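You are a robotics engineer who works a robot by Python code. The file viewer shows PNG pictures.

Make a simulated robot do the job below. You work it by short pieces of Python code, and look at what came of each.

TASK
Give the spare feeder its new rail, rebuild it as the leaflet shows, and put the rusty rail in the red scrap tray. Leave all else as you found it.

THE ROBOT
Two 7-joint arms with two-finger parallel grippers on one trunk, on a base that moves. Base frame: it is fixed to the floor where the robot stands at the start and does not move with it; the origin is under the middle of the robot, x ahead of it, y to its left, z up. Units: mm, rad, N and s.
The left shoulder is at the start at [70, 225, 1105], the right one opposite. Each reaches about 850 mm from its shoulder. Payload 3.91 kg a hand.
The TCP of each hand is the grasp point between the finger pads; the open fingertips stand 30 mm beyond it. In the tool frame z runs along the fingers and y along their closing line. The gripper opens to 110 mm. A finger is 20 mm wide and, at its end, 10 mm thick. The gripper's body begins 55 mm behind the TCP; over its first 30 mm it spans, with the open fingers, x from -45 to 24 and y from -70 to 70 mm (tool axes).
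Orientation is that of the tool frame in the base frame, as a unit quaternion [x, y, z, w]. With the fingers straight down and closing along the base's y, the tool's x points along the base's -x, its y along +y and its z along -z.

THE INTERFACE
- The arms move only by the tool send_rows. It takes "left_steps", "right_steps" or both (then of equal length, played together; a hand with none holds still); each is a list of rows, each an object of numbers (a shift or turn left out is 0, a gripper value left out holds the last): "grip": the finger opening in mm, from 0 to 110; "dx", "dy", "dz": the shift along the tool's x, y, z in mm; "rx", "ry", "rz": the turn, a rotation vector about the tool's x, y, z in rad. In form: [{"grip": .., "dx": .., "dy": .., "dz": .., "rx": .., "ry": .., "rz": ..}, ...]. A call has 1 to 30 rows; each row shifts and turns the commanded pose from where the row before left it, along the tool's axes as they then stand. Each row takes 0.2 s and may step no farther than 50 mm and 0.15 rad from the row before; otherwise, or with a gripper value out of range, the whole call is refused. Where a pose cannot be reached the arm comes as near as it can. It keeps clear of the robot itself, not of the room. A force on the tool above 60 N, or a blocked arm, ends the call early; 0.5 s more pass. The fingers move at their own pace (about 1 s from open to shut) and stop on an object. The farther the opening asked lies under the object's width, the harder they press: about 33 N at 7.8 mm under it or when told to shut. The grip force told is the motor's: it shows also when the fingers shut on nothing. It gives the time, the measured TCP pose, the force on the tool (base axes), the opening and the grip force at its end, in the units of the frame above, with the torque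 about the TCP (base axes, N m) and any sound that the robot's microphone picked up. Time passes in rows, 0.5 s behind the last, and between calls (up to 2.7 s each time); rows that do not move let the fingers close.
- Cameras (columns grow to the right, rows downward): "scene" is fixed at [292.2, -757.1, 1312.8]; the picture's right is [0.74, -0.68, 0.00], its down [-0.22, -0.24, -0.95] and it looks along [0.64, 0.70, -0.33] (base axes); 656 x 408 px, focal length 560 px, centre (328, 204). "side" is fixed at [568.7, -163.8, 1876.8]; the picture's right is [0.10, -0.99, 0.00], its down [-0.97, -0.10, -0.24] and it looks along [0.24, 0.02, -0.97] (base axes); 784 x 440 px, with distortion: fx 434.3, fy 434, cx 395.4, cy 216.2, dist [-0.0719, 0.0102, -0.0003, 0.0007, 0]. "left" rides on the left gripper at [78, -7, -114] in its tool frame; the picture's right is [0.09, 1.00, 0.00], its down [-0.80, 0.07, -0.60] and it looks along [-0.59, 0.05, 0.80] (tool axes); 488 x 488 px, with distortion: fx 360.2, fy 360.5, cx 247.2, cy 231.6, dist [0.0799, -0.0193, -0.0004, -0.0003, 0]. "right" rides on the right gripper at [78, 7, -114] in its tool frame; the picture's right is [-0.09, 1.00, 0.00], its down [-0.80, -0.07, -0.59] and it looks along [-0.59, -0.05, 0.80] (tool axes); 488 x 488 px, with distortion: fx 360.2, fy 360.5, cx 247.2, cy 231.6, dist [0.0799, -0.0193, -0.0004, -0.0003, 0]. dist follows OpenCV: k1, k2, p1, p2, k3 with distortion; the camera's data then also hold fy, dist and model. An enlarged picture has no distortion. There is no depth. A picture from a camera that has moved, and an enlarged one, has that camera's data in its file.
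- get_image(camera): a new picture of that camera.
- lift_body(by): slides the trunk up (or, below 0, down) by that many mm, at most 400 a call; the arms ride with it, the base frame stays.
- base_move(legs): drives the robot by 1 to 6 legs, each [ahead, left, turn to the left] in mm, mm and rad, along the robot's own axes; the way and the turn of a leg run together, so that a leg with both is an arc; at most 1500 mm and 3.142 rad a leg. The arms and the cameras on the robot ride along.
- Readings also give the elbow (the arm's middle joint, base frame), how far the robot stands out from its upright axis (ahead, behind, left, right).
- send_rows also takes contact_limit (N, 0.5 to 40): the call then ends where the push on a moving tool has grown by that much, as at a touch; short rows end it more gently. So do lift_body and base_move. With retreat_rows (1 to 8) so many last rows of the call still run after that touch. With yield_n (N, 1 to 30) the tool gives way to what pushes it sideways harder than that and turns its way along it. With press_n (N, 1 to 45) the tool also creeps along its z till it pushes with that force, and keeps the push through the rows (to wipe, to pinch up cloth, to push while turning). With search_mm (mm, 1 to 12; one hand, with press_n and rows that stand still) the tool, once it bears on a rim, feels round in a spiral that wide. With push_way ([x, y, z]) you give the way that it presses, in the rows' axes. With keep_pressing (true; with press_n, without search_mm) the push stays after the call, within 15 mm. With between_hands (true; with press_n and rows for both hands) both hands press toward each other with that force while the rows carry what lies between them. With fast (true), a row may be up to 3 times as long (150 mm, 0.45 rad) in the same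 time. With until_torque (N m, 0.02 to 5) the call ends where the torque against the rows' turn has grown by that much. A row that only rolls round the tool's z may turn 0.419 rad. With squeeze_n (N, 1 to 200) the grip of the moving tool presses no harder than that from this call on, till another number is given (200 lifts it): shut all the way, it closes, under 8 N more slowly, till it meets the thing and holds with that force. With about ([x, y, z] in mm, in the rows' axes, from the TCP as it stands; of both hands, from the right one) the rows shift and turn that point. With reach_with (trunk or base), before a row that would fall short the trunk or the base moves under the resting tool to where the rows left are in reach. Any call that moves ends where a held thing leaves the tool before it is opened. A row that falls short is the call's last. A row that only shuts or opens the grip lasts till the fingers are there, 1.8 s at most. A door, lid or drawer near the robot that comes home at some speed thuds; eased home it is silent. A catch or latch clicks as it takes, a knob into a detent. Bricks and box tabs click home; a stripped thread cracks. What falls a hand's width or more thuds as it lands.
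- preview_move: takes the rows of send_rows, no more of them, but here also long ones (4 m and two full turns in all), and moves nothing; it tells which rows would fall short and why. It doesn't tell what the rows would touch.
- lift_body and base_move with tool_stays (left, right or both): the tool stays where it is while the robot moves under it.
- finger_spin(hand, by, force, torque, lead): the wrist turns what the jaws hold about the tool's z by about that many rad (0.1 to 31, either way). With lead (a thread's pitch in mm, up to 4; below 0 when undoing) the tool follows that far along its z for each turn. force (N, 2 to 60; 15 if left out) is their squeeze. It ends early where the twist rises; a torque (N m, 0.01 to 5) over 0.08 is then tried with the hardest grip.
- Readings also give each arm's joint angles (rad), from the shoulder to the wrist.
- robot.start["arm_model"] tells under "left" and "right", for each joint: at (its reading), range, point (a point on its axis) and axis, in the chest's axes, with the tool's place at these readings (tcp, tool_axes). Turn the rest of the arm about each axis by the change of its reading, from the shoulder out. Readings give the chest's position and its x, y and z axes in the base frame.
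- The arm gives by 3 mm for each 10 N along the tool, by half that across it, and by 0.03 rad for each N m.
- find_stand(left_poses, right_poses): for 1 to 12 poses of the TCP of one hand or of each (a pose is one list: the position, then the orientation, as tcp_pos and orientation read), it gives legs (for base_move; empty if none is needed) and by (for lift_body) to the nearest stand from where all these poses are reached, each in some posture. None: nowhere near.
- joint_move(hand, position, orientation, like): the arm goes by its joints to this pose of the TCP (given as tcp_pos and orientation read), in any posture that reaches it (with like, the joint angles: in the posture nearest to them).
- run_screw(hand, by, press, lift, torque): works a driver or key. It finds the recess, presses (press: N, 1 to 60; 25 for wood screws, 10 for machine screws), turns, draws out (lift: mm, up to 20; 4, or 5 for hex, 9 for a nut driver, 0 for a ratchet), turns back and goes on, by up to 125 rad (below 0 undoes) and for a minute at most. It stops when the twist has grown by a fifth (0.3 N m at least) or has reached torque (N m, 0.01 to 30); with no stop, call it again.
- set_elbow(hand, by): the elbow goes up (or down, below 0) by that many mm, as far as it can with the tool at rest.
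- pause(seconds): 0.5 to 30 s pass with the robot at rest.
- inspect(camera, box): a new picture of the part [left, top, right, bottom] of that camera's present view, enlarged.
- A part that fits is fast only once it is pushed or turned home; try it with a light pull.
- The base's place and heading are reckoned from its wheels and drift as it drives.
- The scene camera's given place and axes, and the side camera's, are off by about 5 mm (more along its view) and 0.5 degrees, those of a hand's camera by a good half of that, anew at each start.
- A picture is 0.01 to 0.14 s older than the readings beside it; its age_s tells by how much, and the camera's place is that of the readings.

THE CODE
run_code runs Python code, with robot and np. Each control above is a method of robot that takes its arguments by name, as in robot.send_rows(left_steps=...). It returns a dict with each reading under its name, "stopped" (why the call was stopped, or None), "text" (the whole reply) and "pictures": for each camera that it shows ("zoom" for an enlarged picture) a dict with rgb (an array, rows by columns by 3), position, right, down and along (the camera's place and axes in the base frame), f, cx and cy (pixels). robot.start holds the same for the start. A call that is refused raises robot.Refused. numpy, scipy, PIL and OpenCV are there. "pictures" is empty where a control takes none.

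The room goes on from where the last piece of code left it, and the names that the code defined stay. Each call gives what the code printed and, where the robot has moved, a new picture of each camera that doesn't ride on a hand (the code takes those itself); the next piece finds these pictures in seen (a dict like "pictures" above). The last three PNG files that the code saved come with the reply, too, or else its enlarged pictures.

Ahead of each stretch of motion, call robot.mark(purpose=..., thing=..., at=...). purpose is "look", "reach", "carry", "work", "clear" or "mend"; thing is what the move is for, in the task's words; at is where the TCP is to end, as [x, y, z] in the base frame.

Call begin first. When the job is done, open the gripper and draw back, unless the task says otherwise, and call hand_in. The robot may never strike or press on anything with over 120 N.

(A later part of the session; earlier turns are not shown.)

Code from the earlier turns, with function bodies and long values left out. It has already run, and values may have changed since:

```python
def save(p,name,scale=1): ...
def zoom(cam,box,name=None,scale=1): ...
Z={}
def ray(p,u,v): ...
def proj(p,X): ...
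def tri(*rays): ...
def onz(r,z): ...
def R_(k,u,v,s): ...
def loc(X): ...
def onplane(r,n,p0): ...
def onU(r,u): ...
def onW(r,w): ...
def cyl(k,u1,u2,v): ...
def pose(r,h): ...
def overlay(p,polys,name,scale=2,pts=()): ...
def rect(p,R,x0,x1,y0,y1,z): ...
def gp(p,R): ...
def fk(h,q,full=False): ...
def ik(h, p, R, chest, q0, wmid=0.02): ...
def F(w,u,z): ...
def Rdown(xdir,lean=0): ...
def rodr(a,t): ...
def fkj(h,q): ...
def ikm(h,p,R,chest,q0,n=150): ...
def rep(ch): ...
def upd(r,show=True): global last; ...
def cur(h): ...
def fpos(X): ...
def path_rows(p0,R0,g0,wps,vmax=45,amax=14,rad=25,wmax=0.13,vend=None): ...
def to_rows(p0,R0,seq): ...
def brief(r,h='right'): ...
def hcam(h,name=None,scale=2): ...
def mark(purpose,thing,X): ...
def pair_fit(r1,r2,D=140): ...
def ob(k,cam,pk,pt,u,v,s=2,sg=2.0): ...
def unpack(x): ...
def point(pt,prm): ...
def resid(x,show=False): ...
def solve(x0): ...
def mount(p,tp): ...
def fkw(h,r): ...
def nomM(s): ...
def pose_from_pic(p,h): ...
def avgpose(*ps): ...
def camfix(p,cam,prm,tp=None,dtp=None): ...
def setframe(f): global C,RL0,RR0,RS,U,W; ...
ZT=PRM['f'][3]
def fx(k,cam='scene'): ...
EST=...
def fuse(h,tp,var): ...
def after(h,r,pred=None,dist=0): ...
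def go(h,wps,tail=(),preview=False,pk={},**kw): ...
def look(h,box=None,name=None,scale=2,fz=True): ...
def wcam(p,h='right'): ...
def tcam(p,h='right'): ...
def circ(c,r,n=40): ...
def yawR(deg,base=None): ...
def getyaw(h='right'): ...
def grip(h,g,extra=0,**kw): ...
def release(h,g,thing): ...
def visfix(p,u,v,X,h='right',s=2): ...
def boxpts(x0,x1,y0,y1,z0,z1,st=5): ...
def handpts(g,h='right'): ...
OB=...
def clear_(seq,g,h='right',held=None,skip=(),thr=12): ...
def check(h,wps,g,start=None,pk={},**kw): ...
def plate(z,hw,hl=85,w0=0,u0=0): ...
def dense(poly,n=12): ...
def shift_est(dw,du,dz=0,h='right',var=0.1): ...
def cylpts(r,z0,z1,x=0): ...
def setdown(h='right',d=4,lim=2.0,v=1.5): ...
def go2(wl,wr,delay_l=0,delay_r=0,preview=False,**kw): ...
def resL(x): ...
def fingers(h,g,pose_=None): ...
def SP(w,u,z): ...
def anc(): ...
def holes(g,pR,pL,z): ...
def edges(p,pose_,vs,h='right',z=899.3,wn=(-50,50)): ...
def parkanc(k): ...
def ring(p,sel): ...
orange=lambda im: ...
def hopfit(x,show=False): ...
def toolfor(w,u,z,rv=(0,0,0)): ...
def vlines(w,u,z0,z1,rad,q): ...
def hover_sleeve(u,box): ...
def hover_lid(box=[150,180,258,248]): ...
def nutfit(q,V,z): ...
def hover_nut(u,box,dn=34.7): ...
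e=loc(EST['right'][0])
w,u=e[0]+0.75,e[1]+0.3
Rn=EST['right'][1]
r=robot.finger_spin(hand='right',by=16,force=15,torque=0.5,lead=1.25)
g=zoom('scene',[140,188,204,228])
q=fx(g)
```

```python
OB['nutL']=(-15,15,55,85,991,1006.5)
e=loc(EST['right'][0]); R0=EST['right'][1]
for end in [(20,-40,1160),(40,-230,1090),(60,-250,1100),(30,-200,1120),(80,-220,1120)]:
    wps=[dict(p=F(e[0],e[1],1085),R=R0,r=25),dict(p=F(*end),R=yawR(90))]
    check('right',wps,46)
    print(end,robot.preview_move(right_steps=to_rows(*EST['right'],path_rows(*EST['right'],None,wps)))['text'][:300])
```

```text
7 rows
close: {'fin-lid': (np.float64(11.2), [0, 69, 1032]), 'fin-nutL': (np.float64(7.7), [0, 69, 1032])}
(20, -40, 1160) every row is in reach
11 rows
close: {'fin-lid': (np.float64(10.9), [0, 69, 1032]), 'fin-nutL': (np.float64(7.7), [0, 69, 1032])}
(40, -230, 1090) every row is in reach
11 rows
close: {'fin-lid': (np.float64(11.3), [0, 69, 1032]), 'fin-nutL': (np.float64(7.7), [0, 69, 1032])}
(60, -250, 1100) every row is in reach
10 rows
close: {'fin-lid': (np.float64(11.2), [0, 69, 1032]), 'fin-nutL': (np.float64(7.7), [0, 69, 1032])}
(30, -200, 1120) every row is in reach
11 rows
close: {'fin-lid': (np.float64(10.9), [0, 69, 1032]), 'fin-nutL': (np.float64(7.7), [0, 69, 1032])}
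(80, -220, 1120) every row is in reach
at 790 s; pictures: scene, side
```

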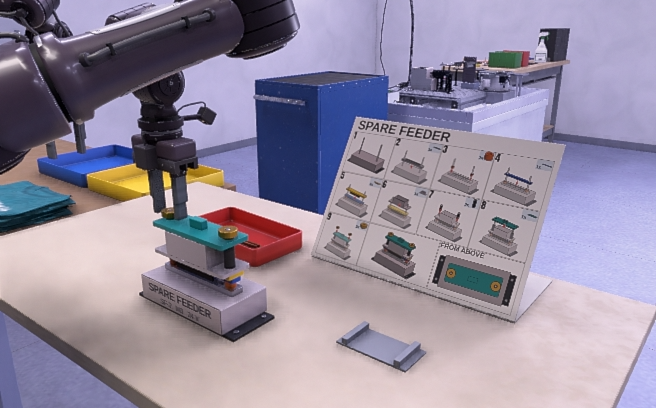

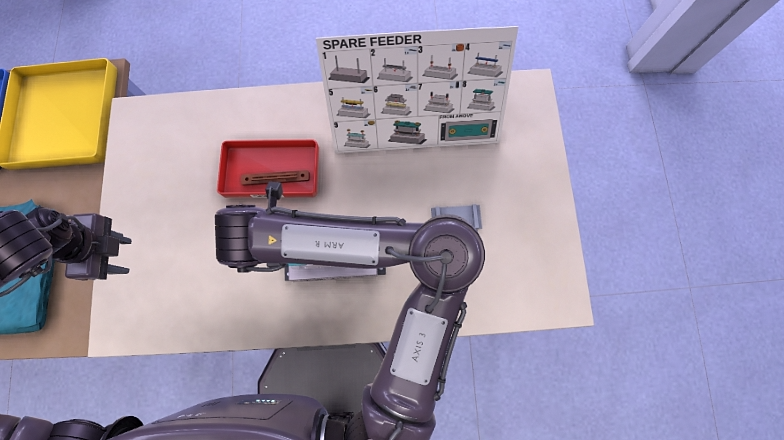

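```python
end=(30,-220,1115)
mark('clear','spare feeder',F(*end))
wps=[dict(p=F(e[0],e[1],1085),R=R0,r=25),dict(p=F(*end),R=yawR(90))]
r=go('right',wps)
g=zoom('scene',[125,198,290,345],'a.png',2)
g2=zoom('side',[205,128,495,292],'b.png',2)
save(Z['s2'],'c.png',2)
```

```text
t=793.5 right wuz=[  30.73 -220.9  1114.6 ] lean(w,u)=(0.004,-0.000) x.W=1.000 F(w,u,z)=[ 0.69 -0.12 -0.2 ] T=[0.   0.01 0.  ] open=45.8 gf=0.0 marg=0.00(j5)  ["right joints allow a turn about the tool's z of: [3.84, -2.094]"]
   pred [  30. -220. 1115.] est [  30.58 -220.72 1114.68]
at 794 s; pictures: scene, side, a.png, b.png, c.png
```

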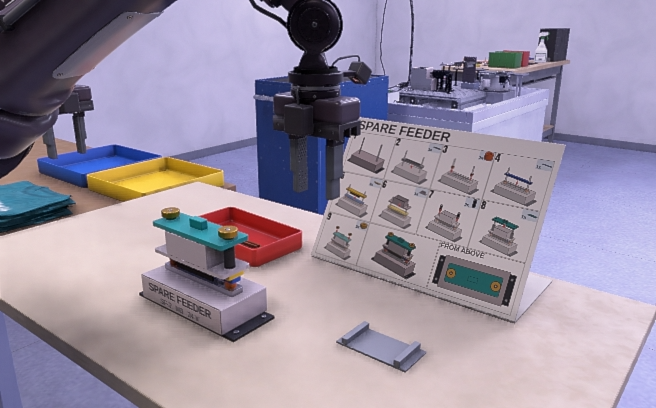

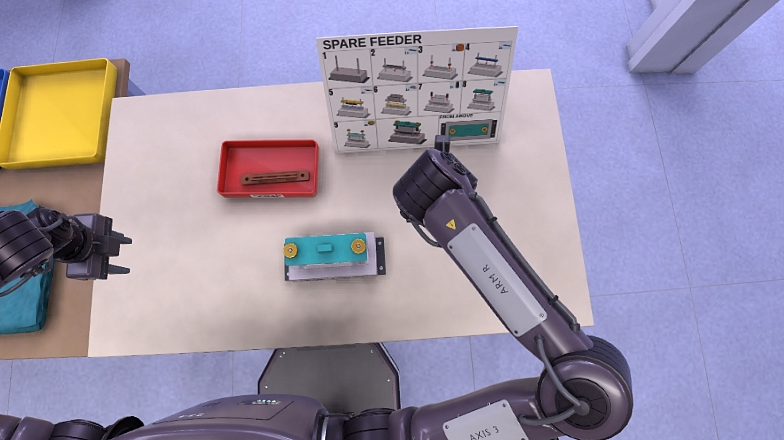

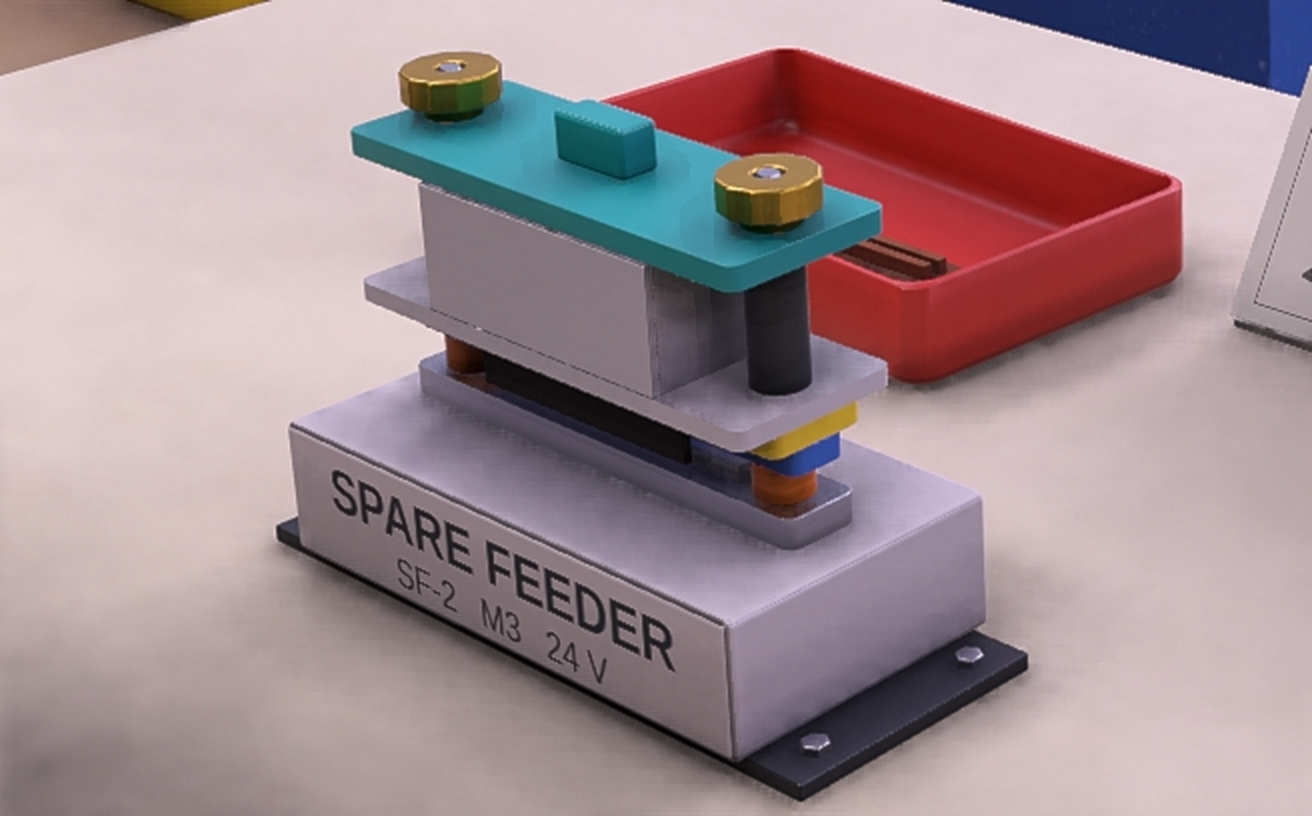

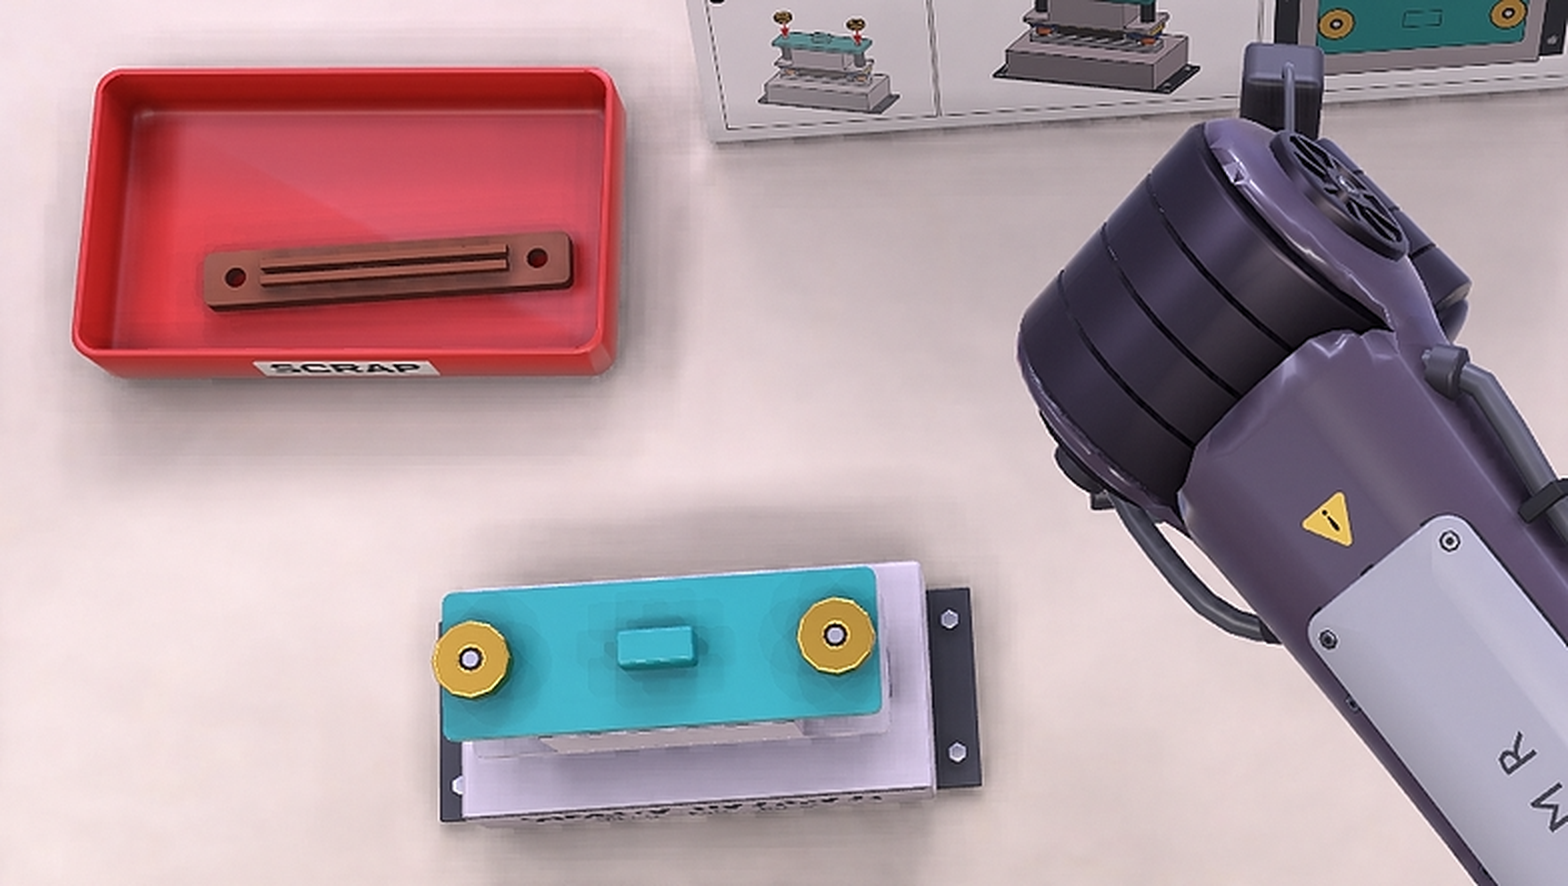

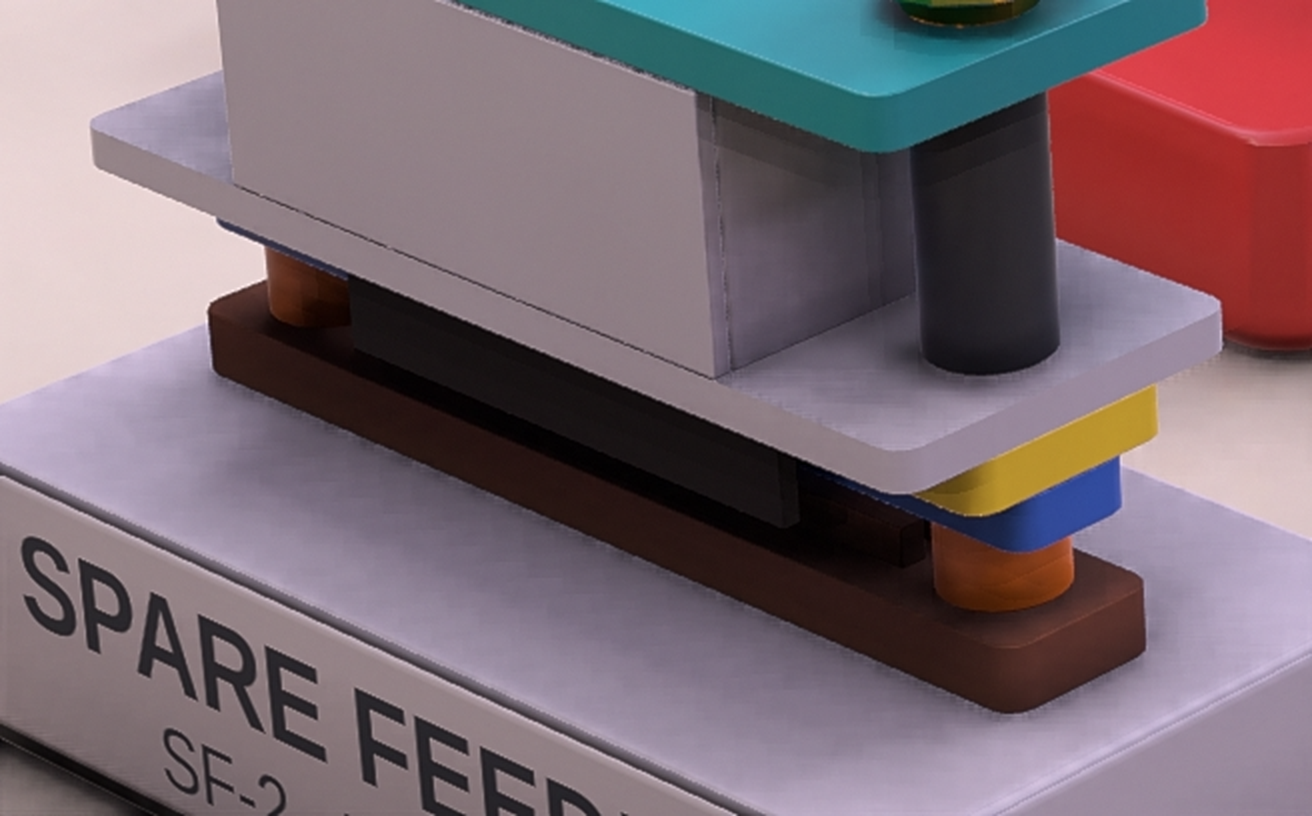

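```python
from PIL import Image
s1=Z['s1']; k=s1['f']/560
l=328-s1['cx']/k; t=204-s1['cy']/k
box=[int(round(l)),int(round(t)),int(round(l+656/k)),int(round(t+408/k))]; print(box,k)
g=robot.inspect(camera='scene',box=box)['pictures']['zoom']; print(g['f'],g['cx'],g['cy'])
Image.fromarray(np.vstack([s1['rgb'],g['rgb']])).resize((984,1224),Image.LANCZOS).save('a.png')
a=robot.start['pictures']['scene']['rgb']; b=robot.get_image(camera='scene')['pictures']['scene']['rgb']
Image.fromarray(np.vstack([a,b])).resize((984,1224),Image.LANCZOS).save('b.png')
a=robot.start['pictures']['side']['rgb']; b=robot.get_image(camera='side')['pictures']['side']['rgb']
Image.fromarray(np.vstack([a,b])).resize((1176,1320),Image.LANCZOS).save('c.png')
```

```text
[147, 200, 257, 268] 6.005178571428572
3342.5 1079.4 25.1
at 794 s; pictures: a.png, b.png, c.png
```

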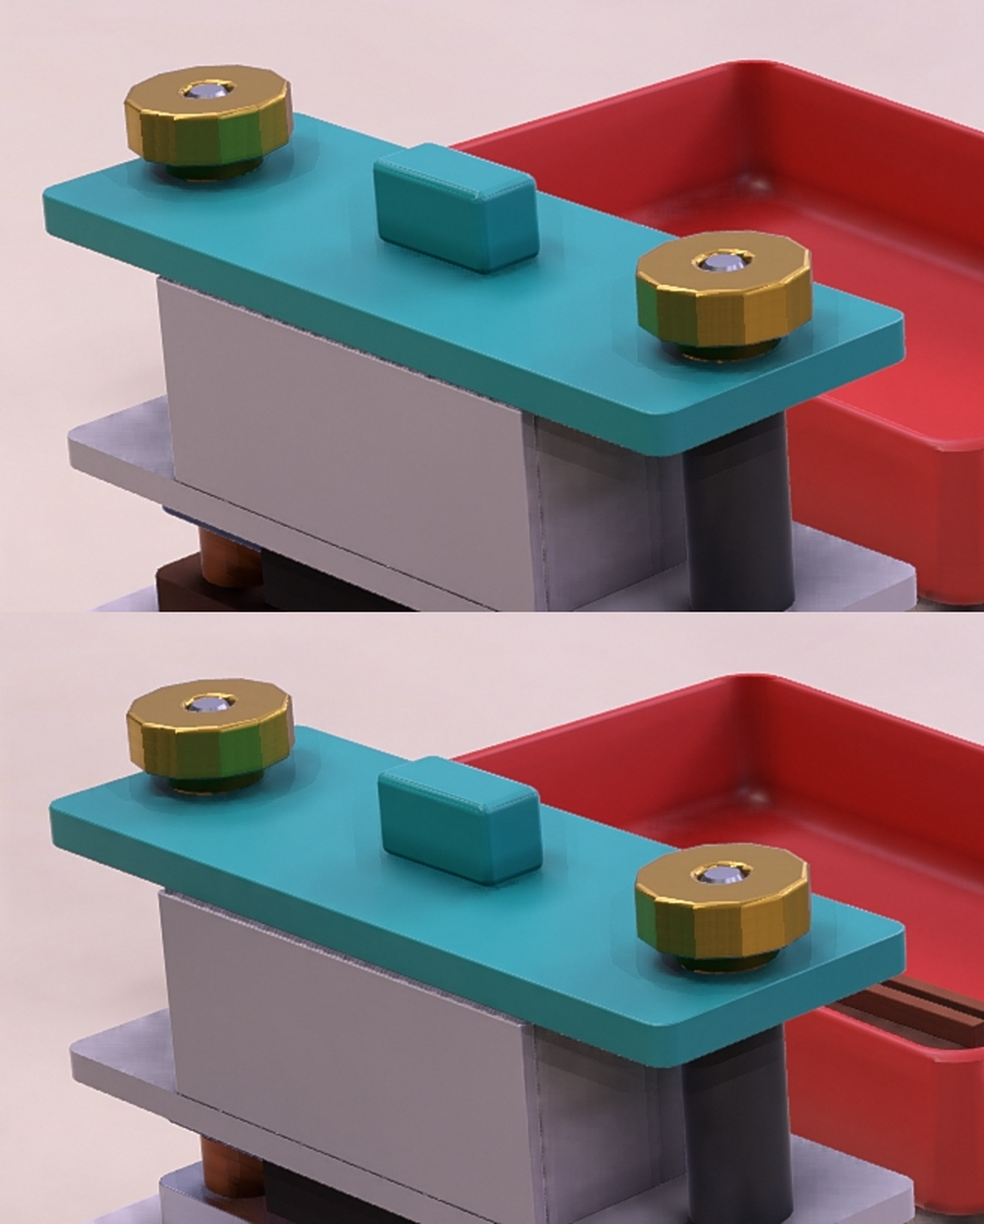

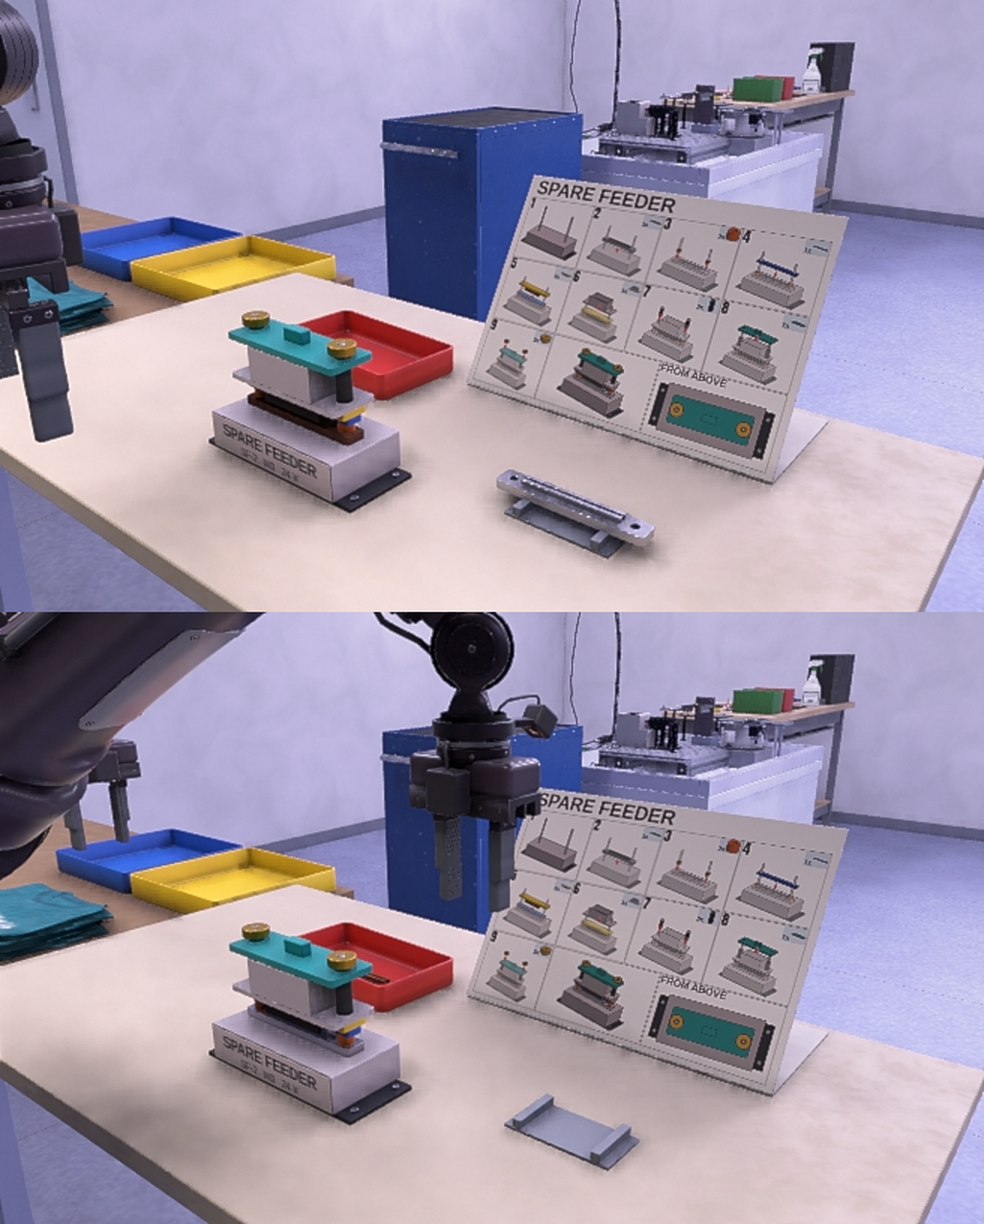

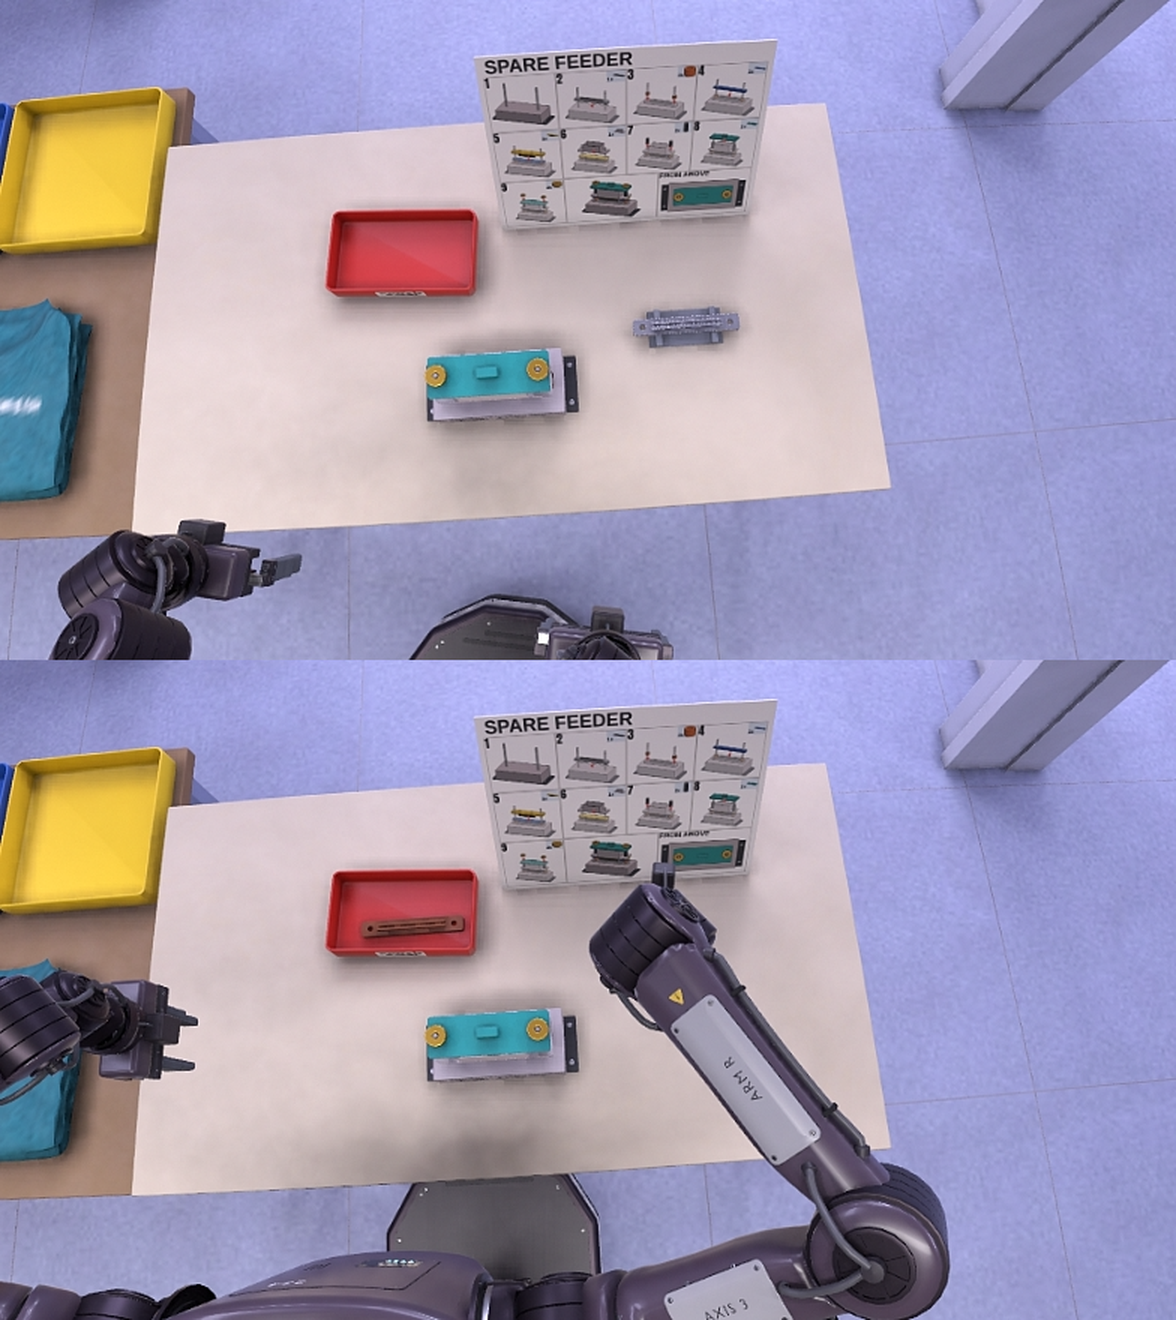

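Request:
hand_in()

```text
Handed in.
```

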